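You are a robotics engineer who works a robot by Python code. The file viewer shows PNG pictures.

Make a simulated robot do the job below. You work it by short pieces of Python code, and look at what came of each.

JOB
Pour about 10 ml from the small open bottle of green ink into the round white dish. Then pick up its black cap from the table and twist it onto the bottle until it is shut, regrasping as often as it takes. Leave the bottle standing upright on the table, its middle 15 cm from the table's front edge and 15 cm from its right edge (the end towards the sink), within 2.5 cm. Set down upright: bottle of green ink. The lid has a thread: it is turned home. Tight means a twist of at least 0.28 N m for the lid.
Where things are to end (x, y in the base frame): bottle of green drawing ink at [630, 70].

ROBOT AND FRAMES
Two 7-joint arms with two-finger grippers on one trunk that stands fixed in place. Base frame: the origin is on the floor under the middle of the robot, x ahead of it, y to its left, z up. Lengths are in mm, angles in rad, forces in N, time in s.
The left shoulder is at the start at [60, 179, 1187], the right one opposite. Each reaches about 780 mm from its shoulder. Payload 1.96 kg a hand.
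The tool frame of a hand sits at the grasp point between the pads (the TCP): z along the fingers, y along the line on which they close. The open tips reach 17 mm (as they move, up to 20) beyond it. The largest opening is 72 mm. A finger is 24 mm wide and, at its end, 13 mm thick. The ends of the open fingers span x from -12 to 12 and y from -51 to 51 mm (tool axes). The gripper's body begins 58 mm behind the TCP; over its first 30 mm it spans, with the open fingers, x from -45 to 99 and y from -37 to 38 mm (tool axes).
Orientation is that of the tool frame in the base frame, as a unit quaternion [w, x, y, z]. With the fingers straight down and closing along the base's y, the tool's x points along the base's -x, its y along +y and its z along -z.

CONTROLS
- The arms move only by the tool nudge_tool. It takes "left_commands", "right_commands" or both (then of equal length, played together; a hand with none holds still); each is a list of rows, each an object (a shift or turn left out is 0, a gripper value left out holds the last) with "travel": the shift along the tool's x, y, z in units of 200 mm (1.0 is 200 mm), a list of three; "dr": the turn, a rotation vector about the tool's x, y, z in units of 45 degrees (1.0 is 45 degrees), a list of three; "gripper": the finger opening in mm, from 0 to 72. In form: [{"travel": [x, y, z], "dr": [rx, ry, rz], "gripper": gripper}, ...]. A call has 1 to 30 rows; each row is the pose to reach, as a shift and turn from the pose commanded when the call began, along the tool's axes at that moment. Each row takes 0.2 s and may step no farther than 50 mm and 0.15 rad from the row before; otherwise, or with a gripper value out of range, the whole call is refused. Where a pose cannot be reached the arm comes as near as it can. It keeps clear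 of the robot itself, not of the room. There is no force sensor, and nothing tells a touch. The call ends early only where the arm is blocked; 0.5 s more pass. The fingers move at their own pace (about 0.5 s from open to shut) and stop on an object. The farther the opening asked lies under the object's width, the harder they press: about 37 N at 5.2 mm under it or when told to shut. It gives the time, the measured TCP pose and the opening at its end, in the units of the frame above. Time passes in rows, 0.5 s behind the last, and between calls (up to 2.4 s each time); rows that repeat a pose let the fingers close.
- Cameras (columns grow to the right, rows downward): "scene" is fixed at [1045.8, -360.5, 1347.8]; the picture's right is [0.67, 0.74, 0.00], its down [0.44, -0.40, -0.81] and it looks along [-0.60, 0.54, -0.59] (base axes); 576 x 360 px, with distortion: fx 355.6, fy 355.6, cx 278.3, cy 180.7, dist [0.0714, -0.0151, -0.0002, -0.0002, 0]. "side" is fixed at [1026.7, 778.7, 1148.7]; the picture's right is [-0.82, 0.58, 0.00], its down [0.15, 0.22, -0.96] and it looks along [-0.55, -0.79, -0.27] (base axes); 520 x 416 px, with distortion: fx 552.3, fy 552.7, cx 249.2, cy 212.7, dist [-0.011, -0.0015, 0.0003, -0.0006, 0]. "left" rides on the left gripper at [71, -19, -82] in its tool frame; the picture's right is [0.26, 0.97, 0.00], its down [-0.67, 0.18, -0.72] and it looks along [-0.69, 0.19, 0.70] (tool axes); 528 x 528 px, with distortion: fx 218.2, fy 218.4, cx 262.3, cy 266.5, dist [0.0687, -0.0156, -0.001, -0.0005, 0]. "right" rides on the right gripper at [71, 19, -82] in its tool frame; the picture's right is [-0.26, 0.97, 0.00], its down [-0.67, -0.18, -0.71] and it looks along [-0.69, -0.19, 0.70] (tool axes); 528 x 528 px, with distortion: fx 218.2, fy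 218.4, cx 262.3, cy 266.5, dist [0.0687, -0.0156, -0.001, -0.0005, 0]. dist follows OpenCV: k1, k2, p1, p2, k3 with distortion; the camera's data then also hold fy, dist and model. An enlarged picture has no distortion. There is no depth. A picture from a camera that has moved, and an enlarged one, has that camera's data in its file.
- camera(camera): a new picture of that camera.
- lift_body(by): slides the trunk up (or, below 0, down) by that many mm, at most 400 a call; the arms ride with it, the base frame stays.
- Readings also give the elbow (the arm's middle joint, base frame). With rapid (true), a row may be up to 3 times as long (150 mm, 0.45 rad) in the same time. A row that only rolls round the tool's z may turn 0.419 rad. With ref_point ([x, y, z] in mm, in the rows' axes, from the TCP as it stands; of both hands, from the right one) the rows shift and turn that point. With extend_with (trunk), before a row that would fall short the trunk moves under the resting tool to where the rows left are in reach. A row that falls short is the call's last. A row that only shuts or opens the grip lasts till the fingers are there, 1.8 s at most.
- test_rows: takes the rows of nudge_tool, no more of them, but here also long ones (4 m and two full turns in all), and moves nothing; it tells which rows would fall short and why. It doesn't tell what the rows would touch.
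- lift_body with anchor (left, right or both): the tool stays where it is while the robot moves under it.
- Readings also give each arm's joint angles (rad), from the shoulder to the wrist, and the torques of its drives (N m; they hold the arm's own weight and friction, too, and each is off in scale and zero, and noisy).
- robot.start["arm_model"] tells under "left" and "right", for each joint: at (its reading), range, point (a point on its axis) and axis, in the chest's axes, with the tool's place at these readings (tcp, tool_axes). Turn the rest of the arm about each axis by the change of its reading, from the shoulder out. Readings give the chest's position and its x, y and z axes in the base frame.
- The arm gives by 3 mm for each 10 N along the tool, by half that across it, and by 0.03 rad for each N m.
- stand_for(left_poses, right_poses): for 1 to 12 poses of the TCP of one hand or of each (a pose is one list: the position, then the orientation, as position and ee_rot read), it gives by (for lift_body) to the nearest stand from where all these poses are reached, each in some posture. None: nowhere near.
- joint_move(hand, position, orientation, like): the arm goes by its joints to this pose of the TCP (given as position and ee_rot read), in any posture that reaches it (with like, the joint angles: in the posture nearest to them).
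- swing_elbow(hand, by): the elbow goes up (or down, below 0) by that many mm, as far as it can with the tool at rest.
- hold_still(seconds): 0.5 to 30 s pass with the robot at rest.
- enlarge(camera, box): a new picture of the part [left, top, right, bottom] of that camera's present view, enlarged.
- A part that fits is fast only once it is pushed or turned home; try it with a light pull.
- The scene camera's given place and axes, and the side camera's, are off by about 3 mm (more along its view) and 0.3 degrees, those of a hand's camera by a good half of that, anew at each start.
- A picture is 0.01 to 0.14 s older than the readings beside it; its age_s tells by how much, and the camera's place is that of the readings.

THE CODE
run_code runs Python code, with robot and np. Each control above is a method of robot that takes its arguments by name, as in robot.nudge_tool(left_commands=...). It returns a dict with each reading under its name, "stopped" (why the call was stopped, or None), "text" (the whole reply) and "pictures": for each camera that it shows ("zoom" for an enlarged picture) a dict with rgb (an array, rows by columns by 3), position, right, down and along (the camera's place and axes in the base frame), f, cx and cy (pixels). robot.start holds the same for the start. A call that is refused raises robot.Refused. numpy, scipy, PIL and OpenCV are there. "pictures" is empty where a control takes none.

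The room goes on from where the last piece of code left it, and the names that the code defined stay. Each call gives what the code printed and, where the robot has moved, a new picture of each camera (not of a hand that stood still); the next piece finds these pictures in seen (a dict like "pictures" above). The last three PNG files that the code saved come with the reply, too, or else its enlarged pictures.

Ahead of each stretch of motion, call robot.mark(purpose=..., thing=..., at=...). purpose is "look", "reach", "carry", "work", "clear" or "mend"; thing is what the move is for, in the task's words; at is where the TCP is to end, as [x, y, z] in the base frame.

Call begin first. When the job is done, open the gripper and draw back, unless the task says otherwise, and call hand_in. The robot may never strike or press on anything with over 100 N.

Request:
begin()

```text
The code runs in /workdir/runs/start0.
time: 0.0
left_position: [412.0, 354.3, 1095.6]
left_ee_rot: [0.002, 0.001, 1.0, 0.001]
left_grip_width: 72.2
left_joint angles: [0.461, 0.298, 0.0, 1.878, 0.0, 0.96, -0.461]
left_joint torques: [-0.12, -13.57, -0.06, -7.57, 0.07, -0.03, -0.06]
left_elbow: [159.7, 227.1, 1433.2]
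right_position: [399.4, -47.8, 1004.8]
right_ee_rot: [0.0, 0.0, 1.0, -0.001]
right_grip_width: 72.1
right_joint angles: [-0.51, 0.424, -0.157, 2.059, 0.103, 0.667, 0.284]
right_joint torques: [0.75, -11.71, -0.85, -4.8, 0.0, 0.13, -0.05]
right_elbow: [185.5, -114.4, 1423.4]
trunk travel left (down, up): [-732.0, 258.0]
chest position: [2.7, 0.6, 1186.5]
chest axes: [[1.0, 0.0, -0.0016], [0.0, 1.0, -0.0008], [0.0016, 0.0008, 1.0]]
at 0 s; pictures: scene, right, left, side
```

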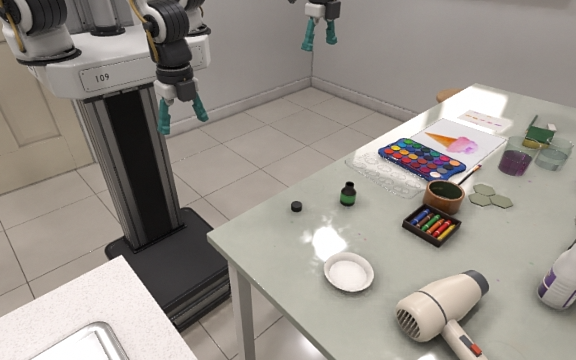

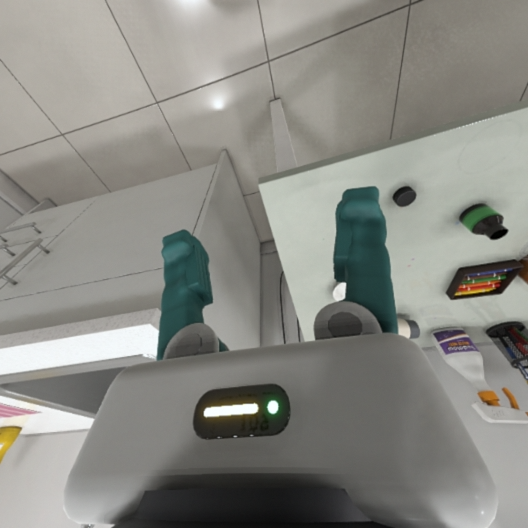

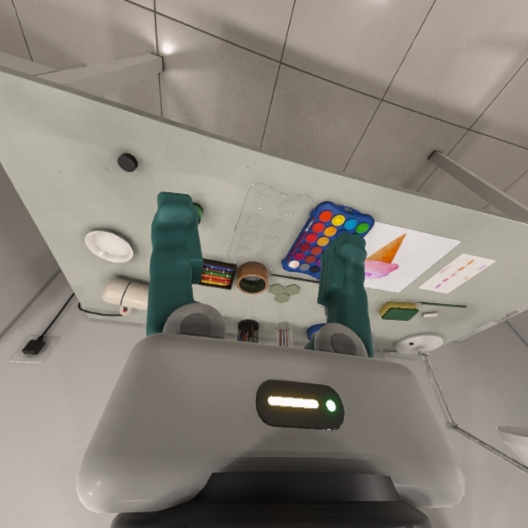

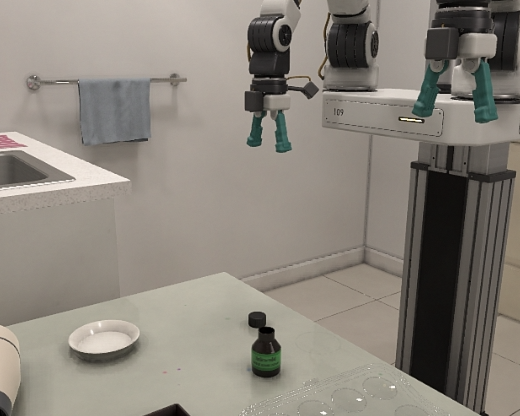

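```python
import json
from PIL import Image
print(robot.start.keys())
print(json.dumps(robot.start['arm_model'],default=lambda o:np.asarray(o).tolist()))
for k,p in robot.start['pictures'].items():
    print(k,{a:(b if a!='rgb' else b.shape) for a,b in p.items()})
Z={}
Z['s1']=robot.enlarge(camera='scene',box=[280,165,376,225])['pictures']['zoom']
Z['d1']=robot.enlarge(camera='side',box=[220,300,310,390])['pictures']['zoom']
Z['r1']=robot.enlarge(camera='right',box=[380,150,528,298])['pictures']['zoom']
for k,p in Z.items():
    print(k,{a:(b if a!='rgb' else b.shape) for a,b in p.items()})
```

```text
dict_keys(['stopped', 'text', 'time', 'left_position', 'left_ee_rot', 'left_grip_width', 'left_joint angles', 'left_joint torques', 'left_elbow', 'right_position', 'right_ee_rot', 'right_grip_width', 'right_joint angles', 'right_joint torques', 'right_elbow', 'trunk travel left (down, up)', 'chest position', 'chest axes', 'pictures', 'arm_model'])
{"left": {"at": [0.46042, 0.29915, -0.00017, 1.87728, 0.00035, 0.95941, -0.46094], "range": [[-2.25147, 2.25147], [-0.31416, 2.70526], [-2.56563, 2.56563], [0.03491, 2.56563], [-2.86234, 2.86234], [-2.00713, 0.95993], [-3.00197, 3.00197]], "point": [[58.2, 177.6, -99.4], [58.1, 177.6, 0.6], [79.3, 188.1, 78.1], [158.5, 227.4, 248.6], [250.0, 272.7, 220.2], [406.9, 350.6, 99.3], [407.4, 350.9, 29.3]], "axis": [[-0.0016, -0.0008, 1.0], [-0.4443, 0.8959, 0.0], [-0.2625, -0.1301, -0.9561], [-0.4445, 0.8958, 0.0001], [-0.7373, -0.3659, 0.5679], [-0.4447, 0.8957, -0.0002], [-0.0068, -0.0032, 1.0]], "slides": [false, false, false, false, false, false, false], "tcp": [408.2, 351.2, -88.7], "tool_axes": [[-1.0, 0.0001, -0.0068], [0.0001, 1.0, 0.0032], [0.0068, 0.0032, -1.0]]}, "right": {"at": [-0.50894, 0.42342, -0.15725, 2.05879, 0.10263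, 0.66602, 0.28466], "range": [[-2.25147, 2.25147], [-0.31416, 2.70526], [-2.56563, 2.56563], [0.03491, 2.56563], [-2.86234, 2.86234], [-2.00713, 0.95993], [-3.00197, 3.00197]], "point": [[58.2, -179.5, -99.7], [58.1, -179.5, 0.3], [87.0, -163.4, 74.2], [184.4, -115.3, 232.7], [268.9, -86.9, 175.3], [395.5, -50.0, 8.3], [395.7, -50.0, -61.7]], "axis": [[0.0016, 0.0008, -1.0], [-0.4872, 0.8733, -0.0001], [0.3574, 0.1994, 0.9124], [-0.3564, 0.9321, -0.0641], [0.595, 0.1735, -0.7848], [-0.2806, 0.9598, -0.0006], [0.0026, 0.0001, -1.0]], "slides": [false, false, false, false, false, false, false], "tcp": [396.0, -50.0, -179.7], "tool_axes": [[-1.0, 0.0002, -0.0026], [0.0002, 1.0, 0.0001], [0.0026, 0.0001, -1.0]]}}
scene {'position': array([1045.8, -360.5, 1347.8]), 'right': array([0.6716, 0.7409, 0.    ]), 'down': array([ 0.4363, -0.3955, -0.8082]), 'along': array([-0.5988,  0.5428, -0.5888]), 'f': 355.6, 'cx': 278.3, 'cy': 180.7, 'fy': 355.6, 'dist': array([ 0.0714, -0.0151, -0.0002, -0.0002,  0.    ]), 'model': 'radial', 'age_s': 0.049, 'rgb': (360, 576, 3)}
right {'position': array([ 329.1,  -29.9, 1088.5]), 'right': array([ 0.2626,  0.9649, -0.003 ]), 'down': array([ 0.6759, -0.1818,  0.7142]), 'along': array([ 0.6886, -0.1896, -0.6999]), 'f': 218.2, 'cx': 262.3, 'cy': 266.5, 'fy': 218.4, 'dist': array([ 0.0687, -0.0156, -0.001 , -0.0005,  0.    ]), 'model': 'radial', 'age_s': 0.047, 'rgb': (528, 528, 3)}
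left {'position': array([ 340.6,  334.9, 1178. ]), 'right': array([-0.2624,  0.965 ,  0.0011]), 'down': array([0.6713, 0.1817, 0.7186]), 'along': array([ 0.6932,  0.1893, -0.6955]), 'f': 218.2, 'cx': 262.3, 'cy': 266.5, 'fy': 218.4, 'dist': array([ 0.0687, -0.0156, -0.001 , -0.0005,  0.    ]), 'model': 'radial', 'age_s': 0.029, 'rgb': (528, 528, 3)}
side {'position': array([1026.7,  778.7, 1148.7]), 'right': array([-0.8181,  0.5751,  0.    ]), 'down': array([ 0.1528,  0.2174, -0.9641]), 'along': array([-0.5544, -0.7887, -0.2657]), 'f': 552.3, 'cx': 249.2, 'cy': 212.7, 'fy': 552.7, 'dist': array([-0.011 , -0.0015,  0.0003, -0.0006,  0.    ]), 'model': 'radial', 'age_s': 0.034, 'rgb': (416, 520, 3)}
s1 {'position': array([1045.8, -360.5, 1347.8]), 'right': array([0.6716, 0.7409, 0.    ]), 'down': array([ 0.4363, -0.3955, -0.8082]), 'along': array([-0.5988,  0.5428, -0.5888]), 'f': 2126.6, 'cx': -7.7, 'cy': 93.8, 'age_s': 0.049, 'rgb': (358, 576, 3)}
d1 {'position': array([1026.7,  778.7, 1148.7]), 'right': array([-0.8181,  0.5751,  0.    ]), 'down': array([ 0.1528,  0.2174, -0.9641]), 'along': array([-0.5544, -0.7887, -0.2657]), 'f': 2556.8, 'cx': 186.6, 'cy': -404.1, 'age_s': 0.034, 'rgb': (417, 520, 3)}
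r1 {'position': array([ 329.1,  -29.9, 1088.5]), 'right': array([ 0.2626,  0.9649, -0.003 ]), 'down': array([ 0.6759, -0.1818,  0.7142]), 'along': array([ 0.6886, -0.1896, -0.6999]), 'f': 802.5, 'cx': -397.2, 'cy': 413.9, 'age_s': 0.047, 'rgb': (528, 528, 3)}
at 0 s; pictures: 002_zoom.png, 003_zoom.png, 004_zoom.png
```

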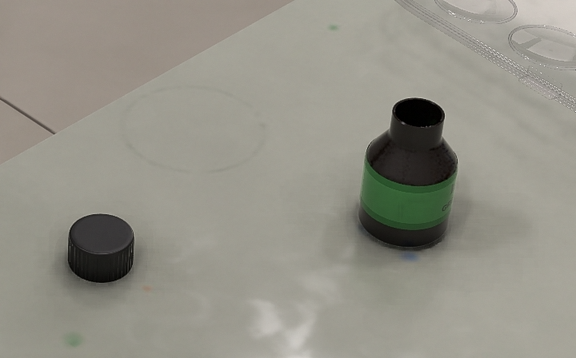

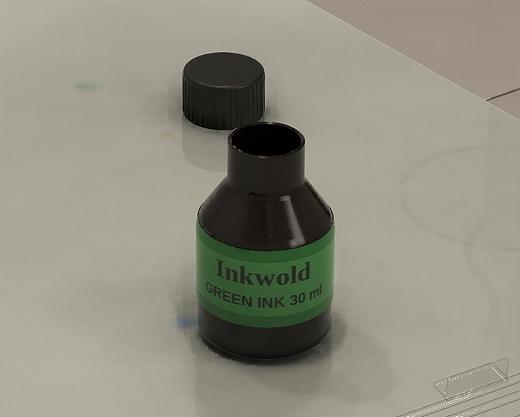

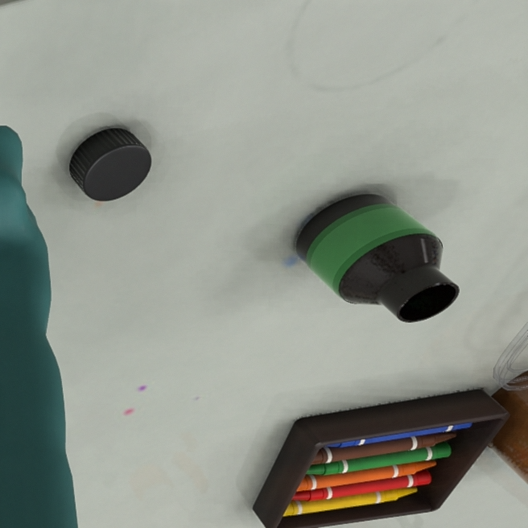

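```python
import cv2
from scipy.spatial.transform import Rotation as Rot
np.set_printoptions(precision=3,suppress=True,linewidth=150)
def ray(p,u,v):
    if 'dist' in p and p.get('dist') is not None:
        K=np.array([[p['f'],0,p['cx']],[0,p.get('fy',p['f']),p['cy']],[0,0,1.]])
        x,y=cv2.undistortPoints(np.array([[[u,v]]],float),K,np.array(p['dist'],float))[0,0]
    else:
        x=(u-p['cx'])/p['f'];y=(v-p['cy'])/p['f']
    d=x*np.array(p['right'])+y*np.array(p['down'])+np.array(p['along'])
    return np.array(p['position'],float),d/np.linalg.norm(d)
def proj(p,X):
    X=np.atleast_2d(X)-np.array(p['position'])
    c=np.stack([X@p['right'],X@p['down'],X@p['along']],1)
    if 'dist' in p and p.get('dist') is not None:
        K=np.array([[p['f'],0,p['cx']],[0,p.get('fy',p['f']),p['cy']],[0,0,1.]])
        return cv2.projectPoints(c,np.zeros(3),np.zeros(3),K,np.array(p['dist'],float))[0][:,0]
    return np.stack([p['cx']+p['f']*c[:,0]/c[:,2],p['cy']+p['f']*c[:,1]/c[:,2]],1)
def tri(*obs):
    A=np.zeros((3,3));b=np.zeros(3);rs=[]
    for p,u,v in obs:
        o,d=ray(p,u,v);M=np.eye(3)-np.outer(d,d);A+=M;b+=M@o;rs.append((o,M))
    X=np.linalg.solve(A,b)
    return X,[round(float(np.linalg.norm(M@(X-o))),1) for o,M in rs]
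def onz(p,u,v,z):
    o,d=ray(p,u,v);return o+d*(z-o[2])/d[2]
print('mouth',tri((Z['s1'],418.5,112),(Z['d1'],266.5,139.5),(Z['r1'],429,301.5)))
print('captop',tri((Z['s1'],101,234),(Z['d1'],223.5,71),(Z['r1'],116,172.5)))
print('stain',tri((Z['s1'],410,256),(Z['d1'],186,323),(Z['r1'],290,262)))
print('stain2',tri((Z['s1'],148,289),(Z['d1'],167,134),(Z['r1'],98,203)))
Z['s2']=robot.enlarge(camera='scene',box=[300,240,396,300])['pictures']['zoom']
Z['d2']=robot.enlarge(camera='side',box=[55,305,155,385])['pictures']['zoom']
Z['l1']=robot.enlarge(camera='left',box=[60,130,220,290])['pictures']['zoom']
```

```text
mouth (array([631.208, 258.427, 810.035]), [1.4, 1.9, 1.7])
captop (array([561.087, 140.778, 765.137]), [1.6, 1.7, 1.3])
stain (array([648.295, 242.321, 750.012]), [1.5, 1.3, 1.3])
stain2 (array([586.844, 143.513, 749.948]), [1.3, 1.1, 1.3])
at 0 s; pictures: 005_zoom.png, 006_zoom.png, 007_zoom.png
```

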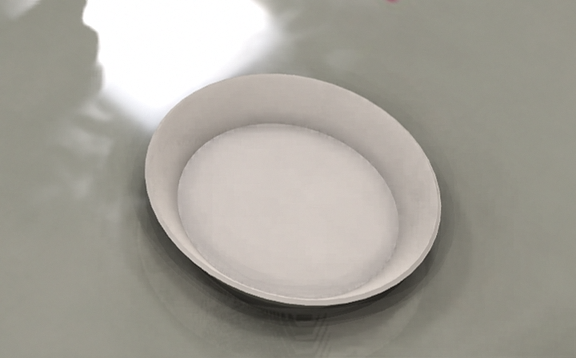

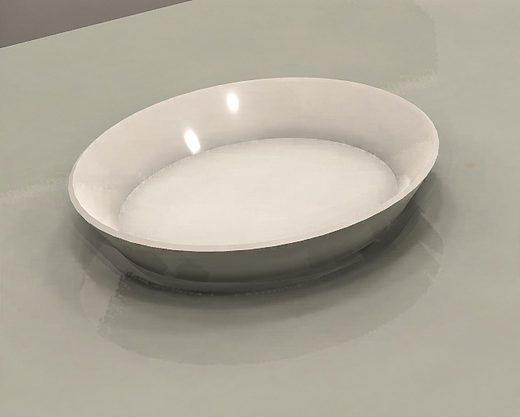

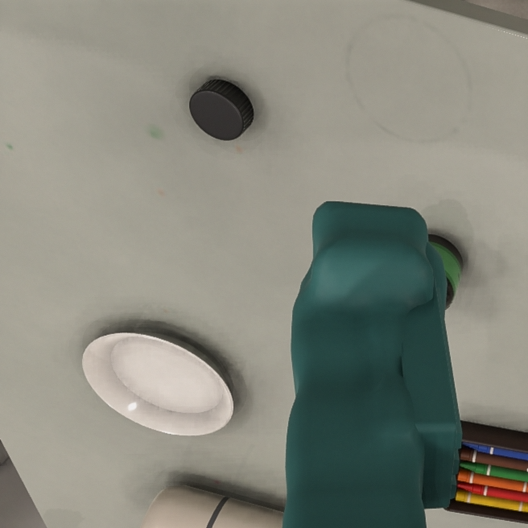

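```python
from scipy.optimize import least_squares
def fitcirc(obs,x0,fixz=None):
    def res(x):
        r=[]
        z=x[2] if fixz is None else fixz
        for p,pts in obs:
            for u,v in pts:
                q=onz(p,u,v,z); r.append(np.hypot(q[0]-x[0],q[1]-x[1])-x[3])
        return r
    s=least_squares(res,x0);return s.x,np.round(s.fun,1)
dish_obs=[(Z['s2'],[(145,175),(270,73),(441,208),(310,305),(200,267),(185,101),(380,106),(402,278)]),
 (Z['d2'],[(68,187),(300,77),(439,146),(200,251),(100,229),(150,107),(400,96),(360,220)]),
 (Z['l1'],[(82,362),(122,333),(234,406),(195,435),(120,411),(192,351)])]
print(fitcirc(dish_obs,[730,60,765,45]))
print('dish floor',fitcirc([(Z['s2'],[(178,195),(268,124),(399,218),(205,143),(350,146)]),(Z['d2'],[(120,215),(290,137),(397,185),(200,152)]),(Z['l1'],[(112,360),(140,339),(224,392),(195,413)])],[730,60,752,35]))
print('captop',fitcirc([(Z['s1'],[(68,234),(101,214),(134,234),(101,254)]),(Z['d1'],[(183,71),(223,52),(265,71),(223,90)]),(Z['l1'],[(190,105),(204,90),(243,126),(228,140)])],[561,140,765,13]))
print('mouth',fitcirc([(Z['s1'],[(392,112),(418,98),(445,112),(418,126)]),(Z['d1'],[(228,139),(266,122),(305,140),(266,157)])],[631,258,810,10]))
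for nm,p,pts in [('front edge',robot.start['pictures']['scene'],[(208,234),(280,193),(400,124),(474,85)]),('right edge',robot.start['pictures']['scene'],[(208,234),(250,277),(300,329),(328,358)]),('side',robot.start['pictures']['side'],[(226,272),(100,301),(10,325),(300,313),(400,371)])]:
    print(nm,[onz(p,u,v,750).round(0).tolist() for u,v in pts])
# bottle profile from side zoom
p=Z['d1']
B=np.array([631.2,258.4])
def prof(p,u,v,B):
    o,d=ray(p,u,v)
    t=((B-o[:2])@d[:2])/(d[:2]@d[:2]);q=o+t*d
    return round(float(np.linalg.norm(q[:2]-B)),1),round(q[2]-750,1)
for u,v in [(228,139),(305,140),(228,178),(305,178),(197,215),(334,215),(197,232),(334,232),(198,330),(331,330)]:
    print(u,v,prof(p,u,v,B))
p=Z['s1']
for u,v in [(392,112),(445,112),(390,137),(443,138),(366,160),(458,164),(359,218),(449,222)]:
    print(u,v,prof(p,u,v,B))
```

```text
(array([783.39 ,  72.164, 767.322,  49.88 ]), array([ 0.7, -0.1, -0.2,  0.7,  0.9, -0.9,  0. , -0.2,  0.9,  1.4, -1.3, -0.8,  0.1,  1.3, -0.2, -2. , -1.6, -0.9,  2.2,  0.4, -3. ,  2.7]))
dish floor (array([784.221,  72.746, 755.313,  37.361]), array([ 1.8, -0.7, -0.9,  1.1, -1.1,  0.4,  0.5, -0.4,  0.6, -1.8, -1.7,  2.6, -0.3]))
captop (array([562.21 , 142.622, 765.975,  13.767]), array([ 2. ,  0.7, -1.3, -1.4,  1.7,  0.4, -1.6,  1.1, -1.7, -0.3,  0.8, -0.3]))
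mouth (array([632.582, 259.158, 811.121,  10.708]), array([ 1.6,  0.6, -0.4, -1.6,  1.3, -0.8, -1.1,  0.5]))
front edge [[485.0, -76.0, 750.0], [483.0, 156.0, 750.0], [475.0, 750.0, 750.0], [486.0, 1300.0, 750.0]]
right edge [[485.0, -76.0, 750.0], [650.0, -81.0, 750.0], [800.0, -85.0, 750.0], [868.0, -87.0, 750.0]]
side [[483.0, -74.0, 750.0], [733.0, -85.0, 750.0], [881.0, -79.0, 750.0], [482.0, 149.0, 750.0], [487.0, 360.0, 750.0]]
228 139 (12.7, np.float64(60.0))
305 140 (9.0, np.float64(60.1))
228 178 (12.6, np.float64(47.9))
305 178 (9.1, np.float64(48.2))
197 215 (21.4, np.float64(36.3))
334 215 (17.5, np.float64(37.0))
197 232 (21.4, np.float64(30.9))
334 232 (17.5, np.float64(31.6))
198 330 (21.1, np.float64(-0.5))
331 330 (17.2, np.float64(0.3))
392 112 (10.7, np.float64(59.9))
445 112 (11.1, np.float64(63.8))
390 137 (10.1, np.float64(46.6))
443 138 (12.0, np.float64(50.2))
366 160 (18.8, np.float64(32.8))
458 164 (19.8, np.float64(37.9))
359 218 (18.6, np.float64(0.4))
449 222 (20.0, np.float64(5.8))
at 0 s; pictures: none, as the robot has not moved
```

```python
Z['gR']=robot.enlarge(camera='side',box=[190,20,360,160])['pictures']['zoom']
Z['gL']=robot.enlarge(camera='side',box=[360,0,520,130])['pictures']['zoom']
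Z['gR2']=robot.enlarge(camera='scene',box=[80,20,280,145])['pictures']['zoom']
```

```text
at 0 s; pictures: 008_zoom.png, 009_zoom.png, 010_zoom.png
```

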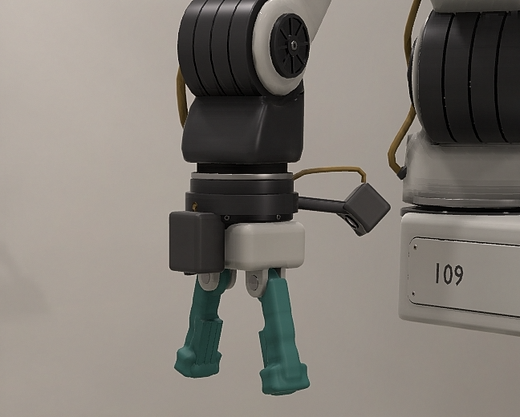

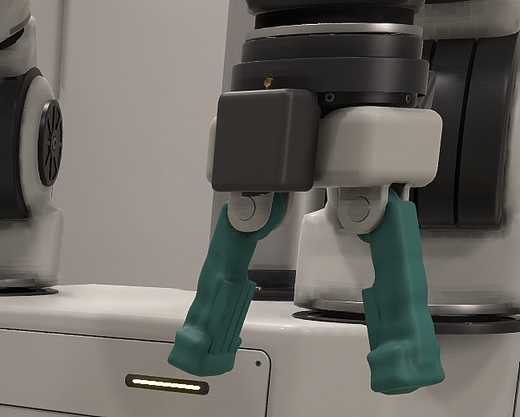

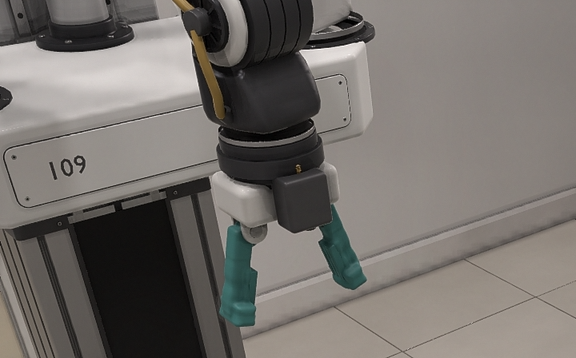

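```python
S0=robot.start
def q2R(q): return Rot.from_quat([q[1],q[2],q[3],q[0]]).as_matrix()
def R2q(R):
    q=Rot.from_matrix(R).as_quat();return [q[3],q[0],q[1],q[2]]
def pose(r,h): return np.array(r[h+'_position'],float),q2R(r[h+'_ee_rot'])
def on_plane_tool(p,u,v,P,R,ax,val):
    o,d=ray(p,u,v);o=R.T@(o-P);d=R.T@d
    return o+d*(val-o[ax])/d[ax]
P,R=pose(S0,'right')
print('cam pix',proj(Z['gR'],P+R@np.array([71,19,-82])),'tcp',proj(Z['gR'],P))
for u,v in [(365,182),(391,207),(368,236),(344,205),(378,225)]:
    print(u,v,on_plane_tool(Z['gR'],u,v,P,R,1,19).round(0),on_plane_tool(Z['gR'],u,v,P,R,1,32).round(0))
P,R=pose(S0,'left')
for u,v in [(218,92),(213,188),(285,90),(282,190),(316,95),(313,190)]:
    print('box',u,v,on_plane_tool(Z['gL'],u,v,P,R,0,-45).round(0))
# arm model
AM=S0['arm_model']
def fk(h,q,chest=None,full=False):
    m=AM[h];Rr=np.eye(3);t=np.zeros(3);pts=[];axs=[]
    for i in range(7):
        a=np.array(m['axis'][i]);a=a/np.linalg.norm(a);p=np.array(m['point'][i])
        pts.append(Rr@p+t);axs.append(Rr@a)
        Ri=Rot.from_rotvec(a*(q[i]-m['at'][i])).as_matrix()
        t=Rr@(p-Ri@p)+t;Rr=Rr@Ri
    P=Rr@np.array(m['tcp'])+t;T=Rr@np.array(m['tool_axes']).T
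    c=np.array([2.7,0.6,1186.5 if chest is None else chest])
    if full: return P+c,T,np.array(pts)+c,np.array(axs)
    return P+c,T
for h in ['left','right']:
    print(fk(h,S0[h+'_joint angles']))
im=Image.fromarray(Z['gL']['rgb']).resize((1040,834),Image.LANCZOS);a=np.array(im)
for x in [-12,12]:
  for y in [-51,-36,36,51]:
    for z in [17,0,-17,-40,-58]:
        u,v=proj(Z['gL'],P+R@np.array([x,y,z]))[0]*2
        cv2.circle(a,(int(u),int(v)),3,(255,0,0) if x<0 else (255,255,0),-1)
Image.fromarray(a).save('g.png')
```

```text
cam pix [[351.691 222.735]] tcp [[242.735 357.52 ]]
365 182 [  81.   19. -107.] [  70.   32. -108.]
391 207 [104.  19. -91.] [ 92.  32. -92.]
368 236 [ 85.  19. -73.] [ 74.  32. -74.]
344 205 [ 64.  19. -93.] [ 53.  32. -94.]
378 225 [ 93.  19. -80.] [ 82.  32. -81.]
box 218 92 [-45. -18. -90.]
box 213 188 [-45. -17. -56.]
box 285 90 [-45.  11. -90.]
box 282 190 [-45.  14. -55.]
box 316 95 [-45.  24. -87.]
box 313 190 [-45.  27. -55.]
(array([ 410.581,  351.879, 1098.048]), array([[-1.   , -0.   ,  0.007],
       [-0.   ,  1.   ,  0.003],
       [-0.007,  0.003, -1.   ]]))
(array([ 398.164,  -49.045, 1006.541]), array([[-1.   , -0.001,  0.001],
       [-0.001,  1.   , -0.   ],
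       [-0.001, -0.   , -1.   ]]))
at 0 s; pictures: g.png
```

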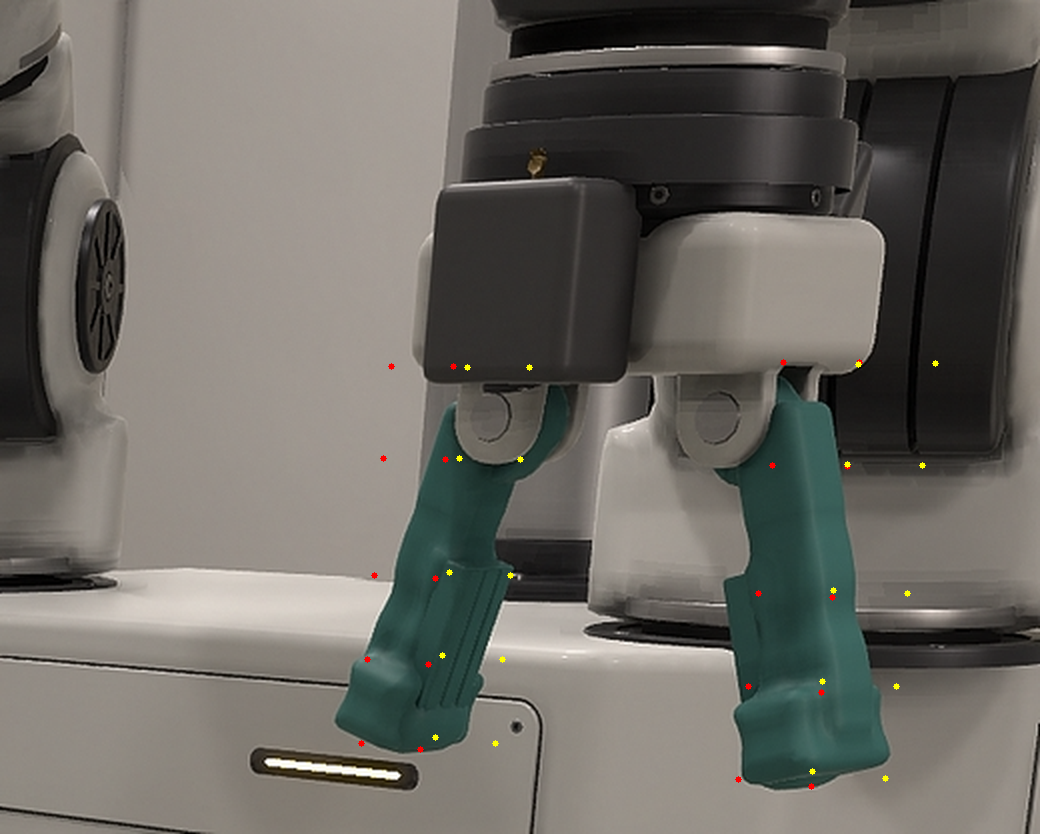

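```python
Z['f1']=robot.enlarge(camera='side',box=[405,50,505,130])['pictures']['zoom']
Z['f2']=robot.enlarge(camera='left',box=[130,160,390,370])['pictures']['zoom']
Z['f3']=robot.enlarge(camera='scene',box=[285,-0,365,60])['pictures']['zoom']
```

```text
at 0 s; pictures: 011_zoom.png, 012_zoom.png, 013_zoom.png
```

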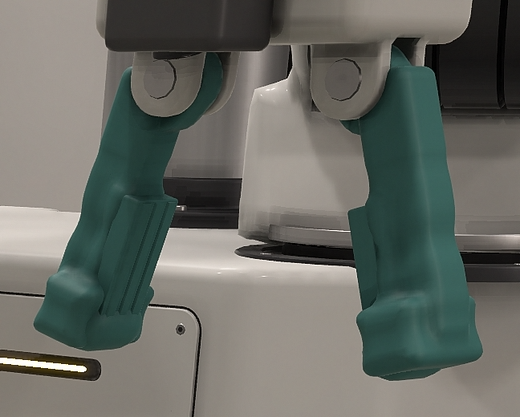

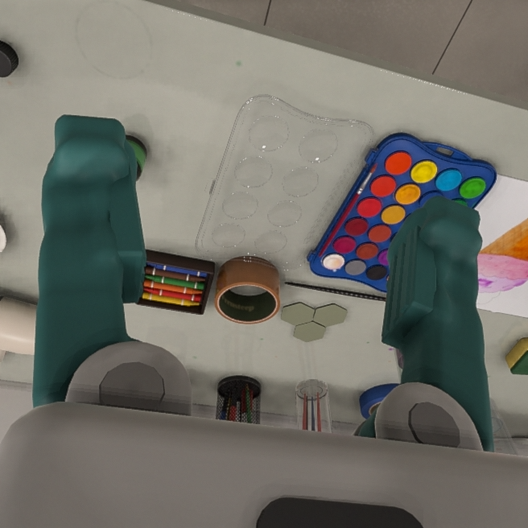

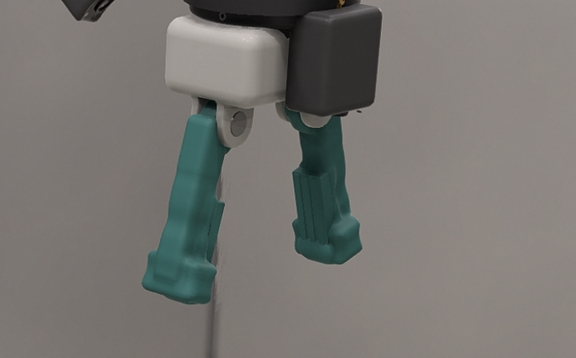

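```python
P,R=pose(S0,'left')
def T(X): return (R.T@(X-P)).round(1)
print('hinge -y',on_plane_tool(Z['f2'],132,386,P,R,0,9).round(1),on_plane_tool(Z['f1'],160,76,P,R,0,-9).round(1))
print('hinge +y',on_plane_tool(Z['f2'],434,423,P,R,0,9).round(1),on_plane_tool(Z['f1'],344,79,P,R,0,-9).round(1))
for x in (5,6,7):
  print(x,'+y pad in f2',[on_plane_tool(Z['f2'],u,v,P,R,0,x).round(1) for u,v in [(386,243),(383,338)]],[on_plane_tool(Z['f2'],u,v,P,R,0,-x).round(1) for u,v in [(398,236),(400,349)]])
  print(x,'-y pad in f1',[on_plane_tool(Z['f1'],u,v,P,R,0,x).round(1) for u,v in [(177,200),(148,313)]],[on_plane_tool(Z['f1'],u,v,P,R,0,-x).round(1) for u,v in [(140,201),(108,315)]])
im=Image.fromarray(Z['f2']['rgb']).resize((1056,1056),Image.LANCZOS);a=np.array(im)
a=np.clip((a/255.)**0.6*255,0,255).astype(np.uint8)
Image.fromarray(a).save('g.png')
im=Image.fromarray(Z['f1']['rgb']).resize((1040,834),Image.LANCZOS);a=np.array(im)
a=np.clip((a/255.)**0.6*255,0,255).astype(np.uint8)
Image.fromarray(a).save('g2.png')
```

```text
hinge -y [  9.  -22.8 -49.3] [ -9.  -28.4 -48.9]
hinge +y [  9.   26.1 -48.8] [ -9.   22.  -48.4]
5 +y pad in f2 [array([ 5. , 29.1,  0.2]), array([  5. ,  22.5, -29.7])] [array([-5. , 41.2, 17.1]), array([ -5. ,  32.7, -24. ])]
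5 -y pad in f1 [array([  5. , -30.6, -19. ]), array([  5. , -36.2,   9.2])] [array([ -5. , -34.1, -18.9]), array([ -5. , -40.7,   9.6])]
6 +y pad in f2 [array([ 6. , 28.4, -1.1]), array([  6. ,  21.9, -30.5])] [array([-6. , 42. , 18.4]), array([ -6. ,  33.4, -23.2])]
6 -y pad in f1 [array([  6. , -31.4, -19. ]), array([  6. , -37. ,   9.3])] [array([ -6. , -33.3, -18.9]), array([ -6. , -40. ,   9.5])]
7 +y pad in f2 [array([ 7. , 27.7, -2.3]), array([  7. ,  21.3, -31.3])] [array([-7. , 42.8, 19.8]), array([ -7. ,  34. , -22.4])]
7 -y pad in f1 [array([  7. , -32.1, -18.9]), array([  7. , -37.7,   9.4])] [array([ -7. , -32.6, -19. ]), array([ -7. , -39.2,   9.4])]
at 0 s; pictures: g.png, g2.png
```

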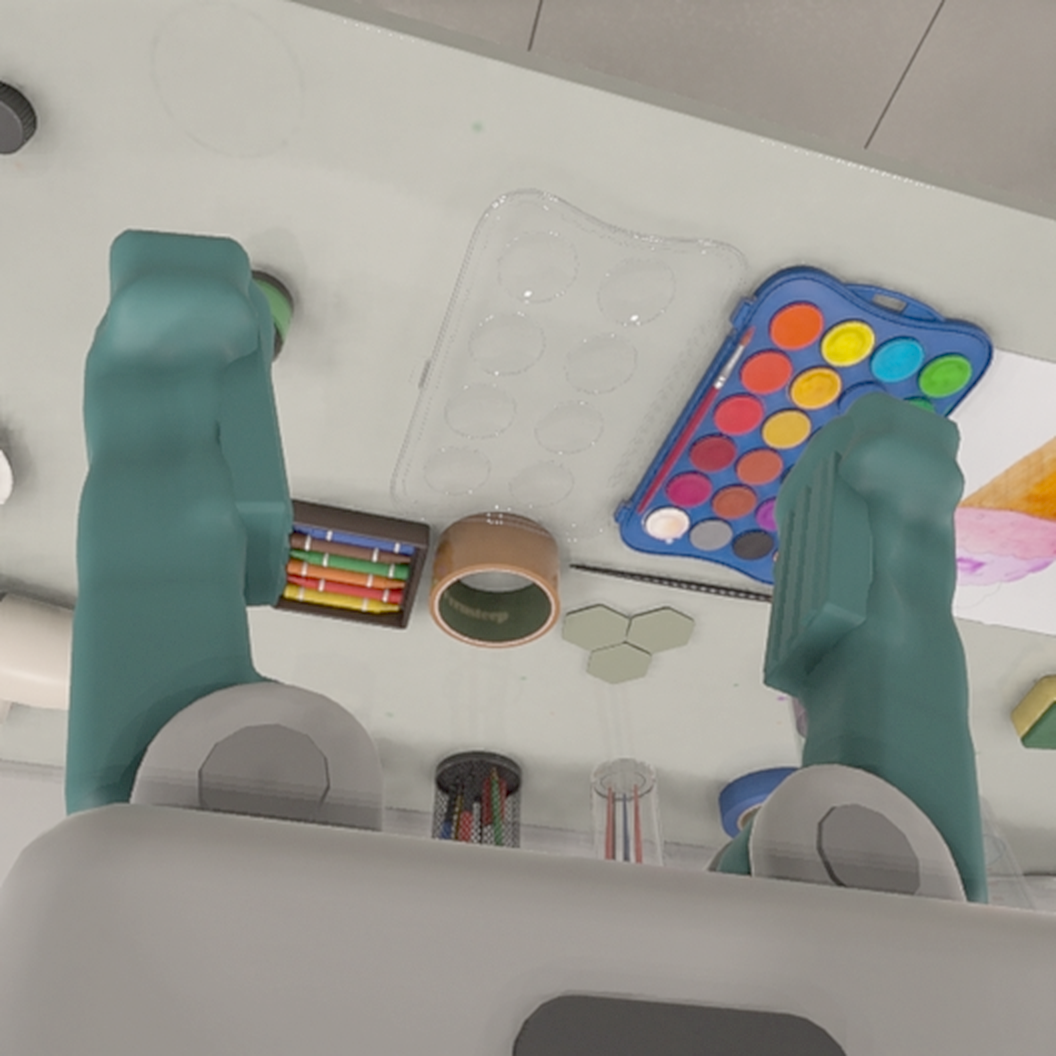

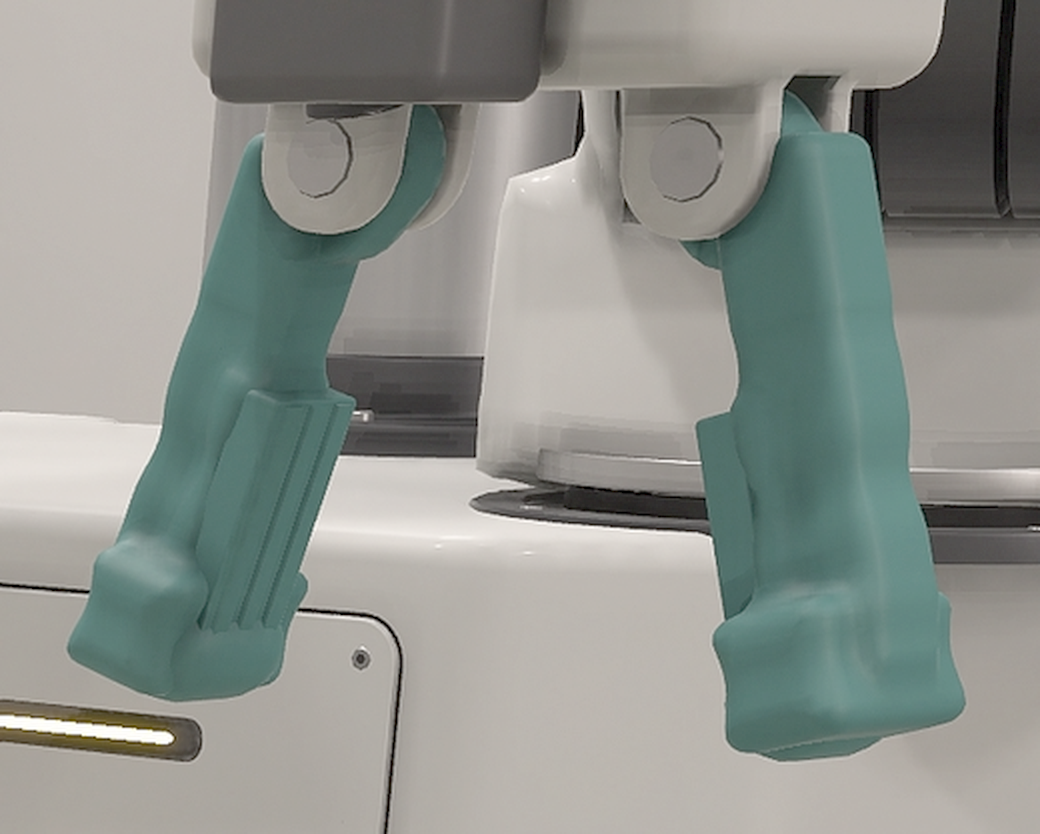

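```python
LIM={h:np.array(AM[h]['range']) for h in AM}
def ik(h,P,R,q0,chest,wq=0.02,qref=None,margin=0.06):
    qref=np.array(q0 if qref is None else qref)
    lo,hi=LIM[h][:,0]+margin,LIM[h][:,1]-margin
    def res(q):
        p,T=fk(h,q,chest)
        return np.r_[(p-P)/10,Rot.from_matrix(T@R.T).as_rotvec()*20,wq*(q-qref)]
    s=least_squares(res,np.clip(q0,lo+1e-6,hi-1e-6),bounds=(lo,hi),max_nfev=80)
    p,T=fk(h,s.x,chest)
    return s.x,np.linalg.norm(p-P),np.degrees(np.linalg.norm(Rot.from_matrix(T@R.T).as_rotvec()))
def Rside(psi,th):
    psi,th=np.radians([psi,th]);d=np.array([np.cos(psi),np.sin(psi),0]);up=np.array([0,0,1.])
    z=d*np.cos(th)-up*np.sin(th);x=d*np.sin(th)+up*np.cos(th)
    return np.stack([x,np.cross(z,x),z],1)
def Rdown(a):
    # a: azimuth (deg) of the tool's x (camera side)
    a=np.radians(a);x=np.array([np.cos(a),np.sin(a),0]);z=np.array([0,0,-1.])
    return np.stack([x,np.cross(z,x),z],1)
def rows_rel(P0,R0,poses):
    out=[]
    for ps in poses:
        P,R=ps[0],ps[1]
        row={'travel':(R0.T@(np.array(P)-P0)/200).tolist(),'dr':(Rot.from_matrix(R0.T@R).as_rotvec()/(np.pi/4)).tolist()}
        if len(ps)>2 and ps[2] is not None: row['gripper']=float(ps[2])
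        out.append(row)
    return out
def pl(P,R): return [float(x) for x in list(P)+R2q(R)]
TH,OFF,HC=17,9,29.5
Rg=Rside(37,TH);Pg=np.array([631.5,258.5,750+HC])-OFF*Rg[:,2]
Rt=Rside(28,TH);Pt=np.array([628,71,750+HC])-OFF*Rt[:,2]
print(robot.stand_for(right_poses=[pl(Pg,Rg),pl(Pt,Rt)],left_poses=[pl([561,141,771],Rdown(120)),pl([628,71,819],Rdown(120)),pl([628,71,819],Rdown(-60))])['text'])
rng=np.random.default_rng(0)
def sols(h,P,R,chest,n=14):
    for i in range(n):
        q0=rng.uniform(LIM[h][:,0],LIM[h][:,1])*0.8;q0[0]*=0.3;q0[1]=1.3;q0[3]=0.9
        q,e,a=ik(h,np.array(P,float),R,q0,chest)
        if e<1 and a<0.5: print('  ',q,fk(h,q,chest,True)[2][3].round(0))
print('right grasp');sols('right',Pg,Rg,970)
print('left screw');sols('left',[628,71,819],Rdown(30),990)
p=S0['pictures']['scene']
print('counter',tri((p,121,257),(S0['pictures']['side'],131,181)))
print('palette',[onz(p,u,v,755).round(0) for u,v in [(346,160),(370,178),(412,198),(425,185)]])
print('crayon',[onz(p,u,v,765).round(0) for u,v in [(403,220),(425,205),(461,222),(439,241)]])
print('dryer',[onz(p,u,v,790).round(0) for u,v in [(397,310),(420,292),(470,271),(488,285)]])
```

```text
by: None
right grasp
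   [-0.76   1.301 -0.198  0.981  0.001 -0.402 -2.942] [ 261.    1. 1010.]
   [-0.356  1.383  0.607  0.981  0.093 -0.42   2.445] [307. -66. 993.]
   [-1.054  1.468 -0.84   0.981 -0.08  -0.414 -2.196] [217.  44. 976.]
   [-1.064  1.478 -0.866  0.981 -0.082 -0.415 -2.166] [215.  45. 973.]
   [-0.206  1.538  0.996  0.982  0.115 -0.44   1.996] [320. -95. 961.]
   [-0.249  1.48   0.869  0.982  0.11  -0.433  2.143] [317. -87. 973.]
   [-0.255  1.473  0.853  0.982  0.11  -0.432  2.161] [316. -86. 975.]
   [-0.173  1.595  1.109  0.982  0.118 -0.447  1.863] [ 321. -102.  949.]
left screw
   [ 0.107  1.41   1.157  0.599  2.006 -1.48   0.961] [ 331.  175. 1021.]
   [-0.497  1.454 -1.302  0.6   -1.858 -1.519  0.444] [ 313.   79. 1013.]
   [ 0.024  1.788  2.418  0.599  0.729 -1.809  0.894] [331. 162. 958.]
   [ 0.135  1.551  1.596  0.599  1.563 -1.602  0.988] [333. 180. 997.]
   [ 0.01   1.8    2.477  0.599  0.67  -1.819  0.882] [330. 159. 956.]
   [-0.498  1.459 -1.316  0.6   -1.843 -1.523  0.443] [ 313.   79. 1013.]
counter (array([ 581.945, -281.137,  907.27 ]), [0.3, 0.3])
palette [array([503., 412., 755.]), array([609., 388., 755.]), array([736., 395., 755.]), array([729., 472., 755.])]
crayon [array([773., 291., 765.]), array([778., 381., 765.]), array([866., 385., 765.]), array([863., 289., 765.])]
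dryer [array([905.,  49., 790.]), array([912., 113., 790.]), array([950., 230., 790.]), array([986., 222., 790.])]
at 0 s; pictures: scene, side
```

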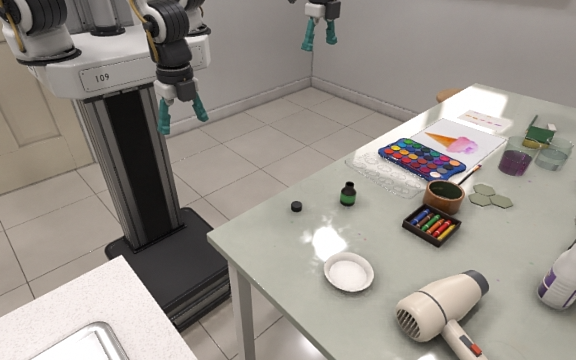

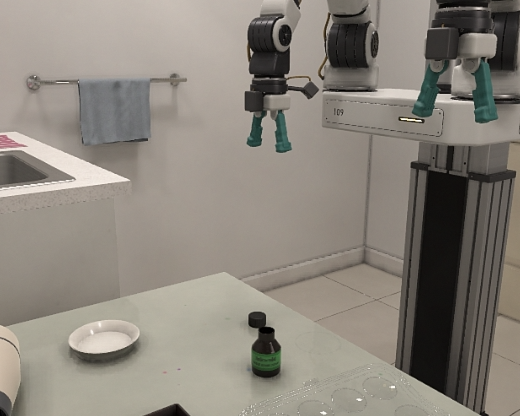

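```python
def sf(**k):
    r=robot.stand_for(**k);return r['text']
print('grasp',sf(right_poses=[pl(Pg,Rg)]))
print('target',sf(right_poses=[pl(Pt,Rt)]))
print('cap',sf(left_poses=[pl([561,141,771],Rdown(120))]))
for x in [630,622,615,605,590,570]:
    print('screw',x,sf(left_poses=[pl([x,72,819],Rdown(120)),pl([x,72,819],Rdown(-60))]))
def pour_pose(h_psi,pitch,tilt,side,lip):
    # hand heading psi, pitched down; roll about tool z until the bottle is tilted by 'tilt' deg. side=+1: mouth to the left
    u_t=np.array([np.cos(np.radians(TH)),0,-np.sin(np.radians(TH))])
    R0=Rside(h_psi,pitch)
    from scipy.optimize import brentq
    f=lambda r:(R0@Rot.from_rotvec([0,0,-side*r]).as_matrix()@u_t)[2]-np.cos(np.radians(tilt))
    r=brentq(f,0,3.0)
    R=R0@Rot.from_rotvec([0,0,-side*r]).as_matrix()
    u=R@u_t;dn=np.array([0,0,-1.]);dn=dn-u*(dn@u);dn/=np.linalg.norm(dn)
    P=np.array(lip,float)-10.8*dn-(60-HC)*u-OFF*R[:,2]
    return P,R,u,r
for side in (1,-1):
  for lx in (783,775,765,755):
    P,R,u,r=pour_pose(19,12,90,side,[lx,69,805])
    print(side,lx,P.round(0),u.round(2),round(r,2),sf(right_poses=[pl(P,R)]), np.linalg.norm((P-188*R[:,2])[:2]-[60.8,-178.9]).round(0))
```

```text
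grasp by: -300.0
target by: -200.0
cap by: -200.0
screw 630 by: None
screw 622 by: None
screw 615 by: None
screw 605 by: -200.0
screw 590 by: -200.0
screw 570 by: -200.0
1 783 [793.  42. 818.] [-0.59  0.8  -0.  ] 1.64 by: None 581.0
1 775 [785.  42. 818.] [-0.59  0.8  -0.  ] 1.64 by: None 573.0
1 765 [775.  42. 818.] [-0.59  0.8  -0.  ] 1.64 by: None 563.0
1 755 [765.  42. 818.] [-0.59  0.8  -0.  ] 1.64 by: -300.0 554.0
-1 783 [774.  97. 818.] [ 0.03 -1.   -0.  ] 1.64 by: None 581.0
-1 775 [766.  97. 818.] [ 0.03 -1.   -0.  ] 1.64 by: None 573.0
-1 765 [756.  97. 818.] [ 0.03 -1.   -0.  ] 1.64 by: None 564.0
-1 755 [746.  97. 818.] [ 0.03 -1.   -0.  ] 1.64 by: -300.0 555.0
at 0 s; pictures: scene, side
```

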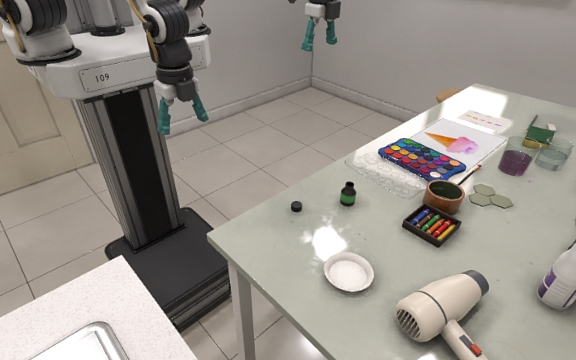

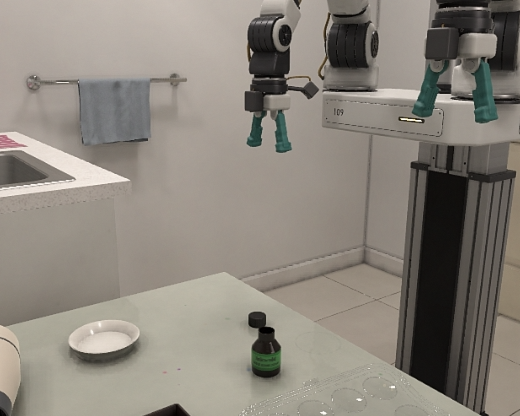

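```python
PL,RL=pose(S0,'left');PR,RR=pose(S0,'right')
sh=np.array([60.8,-178.9,1186.8])
for D in (550,560,570,578,584):
    R=Rot.from_rotvec([0,-1.2,0]).as_matrix()@RR
    W=sh+D*np.array([1,0.1,0])/np.hypot(1,.1)
    r=robot.test_rows(right_commands=rows_rel(PR,RR,[(W+188*R[:,2],R)]))
    print(D,r['text'])
print(r.keys())
```

```text
550 every row is in reach
560 every row is in reach
570 every row is in reach
578 every row is in reach
584 every row is in reach
dict_keys(['stopped', 'text', 'every row is in reach', 'pictures'])
at 0 s; pictures: scene, side
```

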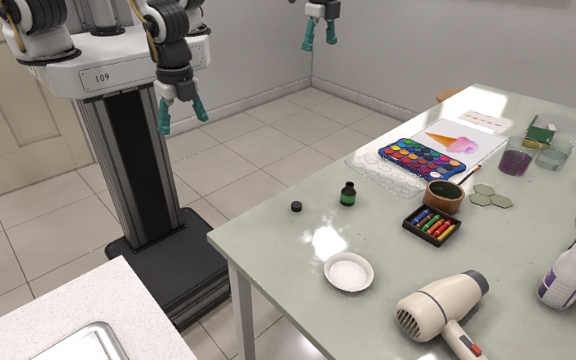

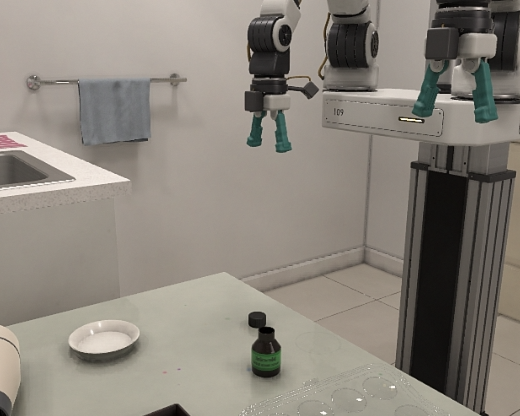

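```python
def slerp(R0,R1,t): return R0@Rot.from_rotvec(t*Rot.from_matrix(R0.T@R1).as_rotvec()).as_matrix()
def test_pair(th,off,hc,psi=40,base=np.array([500,90,900.]),ztcp=69,sgn=-1,azs=(150,100,40,-20,-80)):
    Rs=Rside(psi,th);Ps=base+[0,0,hc]-off*Rs[:,2]
    Rmid=Rside(psi,60)@Rot.from_rotvec([0,0,-sgn*1.6]).as_matrix()
    rp=[((PR+Ps)/2,Rmid,72),(Ps,Rs,40),(Ps,Rs,40),(Ps,Rs,40)]
    top=base+[0,0,ztcp]
    lp=[(PL,RL,72),(top+[-20,140,60],Rdown(azs[0]),27),(top+[0,0,20],Rdown(azs[0]),27),(top,Rdown(azs[0]),27)]
    for a in azs[1:]:
        lp.append((top,Rdown(a),27));rp.append((Ps,Rs,40))
    return robot.test_rows(left_commands=rows_rel(PL,RL,lp),right_commands=rows_rel(PR,RR,rp))['text']
for sgn in (1,-1):
    print(sgn,test_pair(17,9,29.5,sgn=sgn))
```

```text
1 every row is in reach
-1 every row is in reach
at 0 s; pictures: scene, side
```

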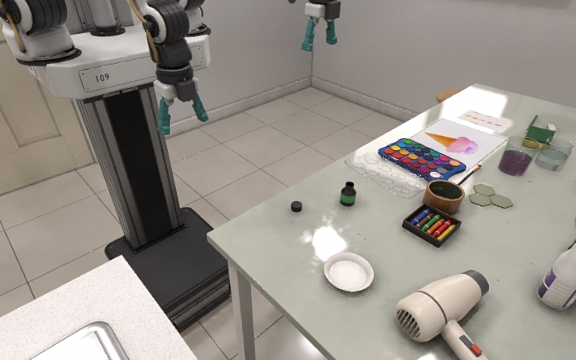

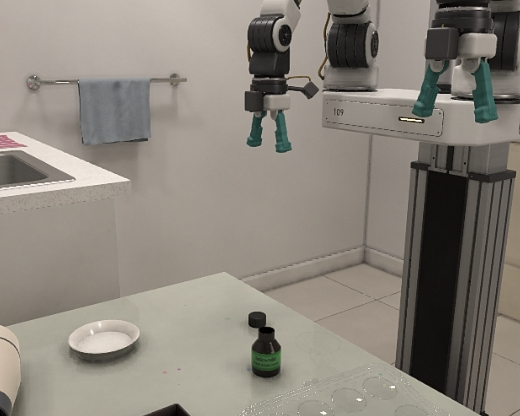

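```python
for th,off,zt in [(20,9,69),(25,9,69),(35,0,69),(17,9,60),(17,9,40)]:
    print(th,off,zt,test_pair(th,off,29.5,ztcp=zt))
print(test_pair(17,9,29.5,azs=(150,180,220,260)))
```

```text
20 9 69 every row is in reach
25 9 69 every row is in reach
35 0 69 every row is in reach
17 9 60 every row is in reach
17 9 40 every row is in reach
every row is in reach
at 0 s; pictures: scene, side
```

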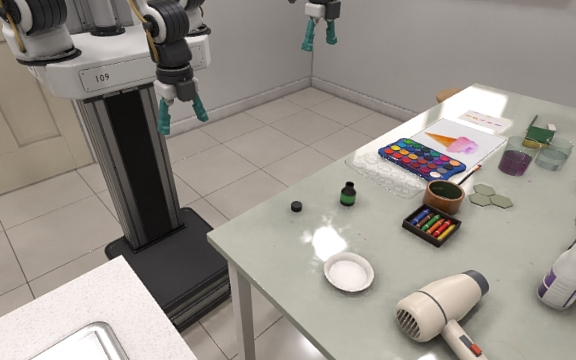

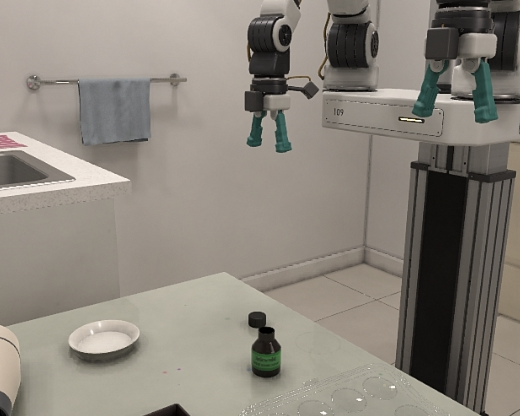

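```python
TH,OFF,HC=16,10.5,30.3
BOT=np.array([631.5,258.5])
def ease(n,a=0.25):
    t=np.arange(1,n+1)/n
    vm=1/(1-a)
    return np.where(t<a,vm*t*t/(2*a),np.where(t>1-a,1-vm*(1-t)**2/(2*a),vm*(t-a/2)))
def check(P0,R0,poses):
    mx=0;ma=0;p,r=P0,R0
    for ps in poses:
        mx=max(mx,np.linalg.norm(ps[0]-p));ma=max(ma,np.linalg.norm(Rot.from_matrix(r.T@ps[1]).as_rotvec()));p,r=ps[0],ps[1]
    return len(poses),round(mx,1),round(ma,3)
def track(h,q,poses,chest,show=3):
    q=np.array(q)
    for i,ps in enumerate(poses):
        q,e,a=ik(h,ps[0],ps[1],q,chest,wq=0.05)
        if i%show==0 or i==len(poses)-1: print(i,q.round(2),round(e,1),round(a,1),'elbow',fk(h,q,chest,True)[2][3].round(0))
    return q
DZ=-237
Rg=Rside(37,TH);Pg=np.r_[BOT,750+HC]-OFF*Rg[:,2]
Ppre=Pg-65*Rg[:,2]+[0,0,14]
print(Pg,Ppre)
Pend=Ppre-[0,0,DZ]
path1=[(PR+(Pend-PR)*s,slerp(RR,Rg,s),72) for s in ease(24,0.2)]
print(check(PR,RR,path1))
print(robot.test_rows(right_commands=rows_rel(PR,RR,path1))['text'])
q1=track('right',S0['right_joint angles'],path1,1186.5)
```

```text
[623.439 252.426 783.194] [573.539 214.823 815.111]
(24, np.float64(16.6), np.float64(0.137))
every row is in reach
0 [-0.51  0.44 -0.15  2.05  0.12  0.67  0.29] 0.0 0.0 elbow [ 190. -113. 1417.]
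3 [-0.43  0.48 -0.1   1.97  0.29  0.71  0.3 ] 0.0 0.0 elbow [ 202. -118. 1411.]
6 [-0.32  0.55 -0.01  1.86  0.59  0.73  0.36] 0.0 0.0 elbow [ 222. -126. 1400.]
9 [-0.23  0.62  0.1   1.81  0.91  0.67  0.42] 0.0 0.0 elbow [ 239. -135. 1388.]
12 [-0.14  0.69  0.24  1.79  1.31  0.55  0.38] 0.0 0.0 elbow [ 255. -143. 1374.]
15 [-0.14  0.78  0.34  1.76  1.95  0.47  0.11] 0.0 0.0 elbow [ 269. -137. 1357.]
18 [-0.34  0.85  0.25  1.67  2.65  0.54 -0.09] 0.0 0.0 elbow [ 269.  -95. 1341.]
21 [-1.33  1.26 -1.04  1.52  2.8   0.67  1.2 ] 3.9 3.5 elbow [ 153.   68. 1253.]
23 [-1.46  1.56 -1.36  1.49  2.8   0.65  1.69] 4.4 4.1 elbow [ 125.   86. 1183.]
at 0 s; pictures: scene, side
```

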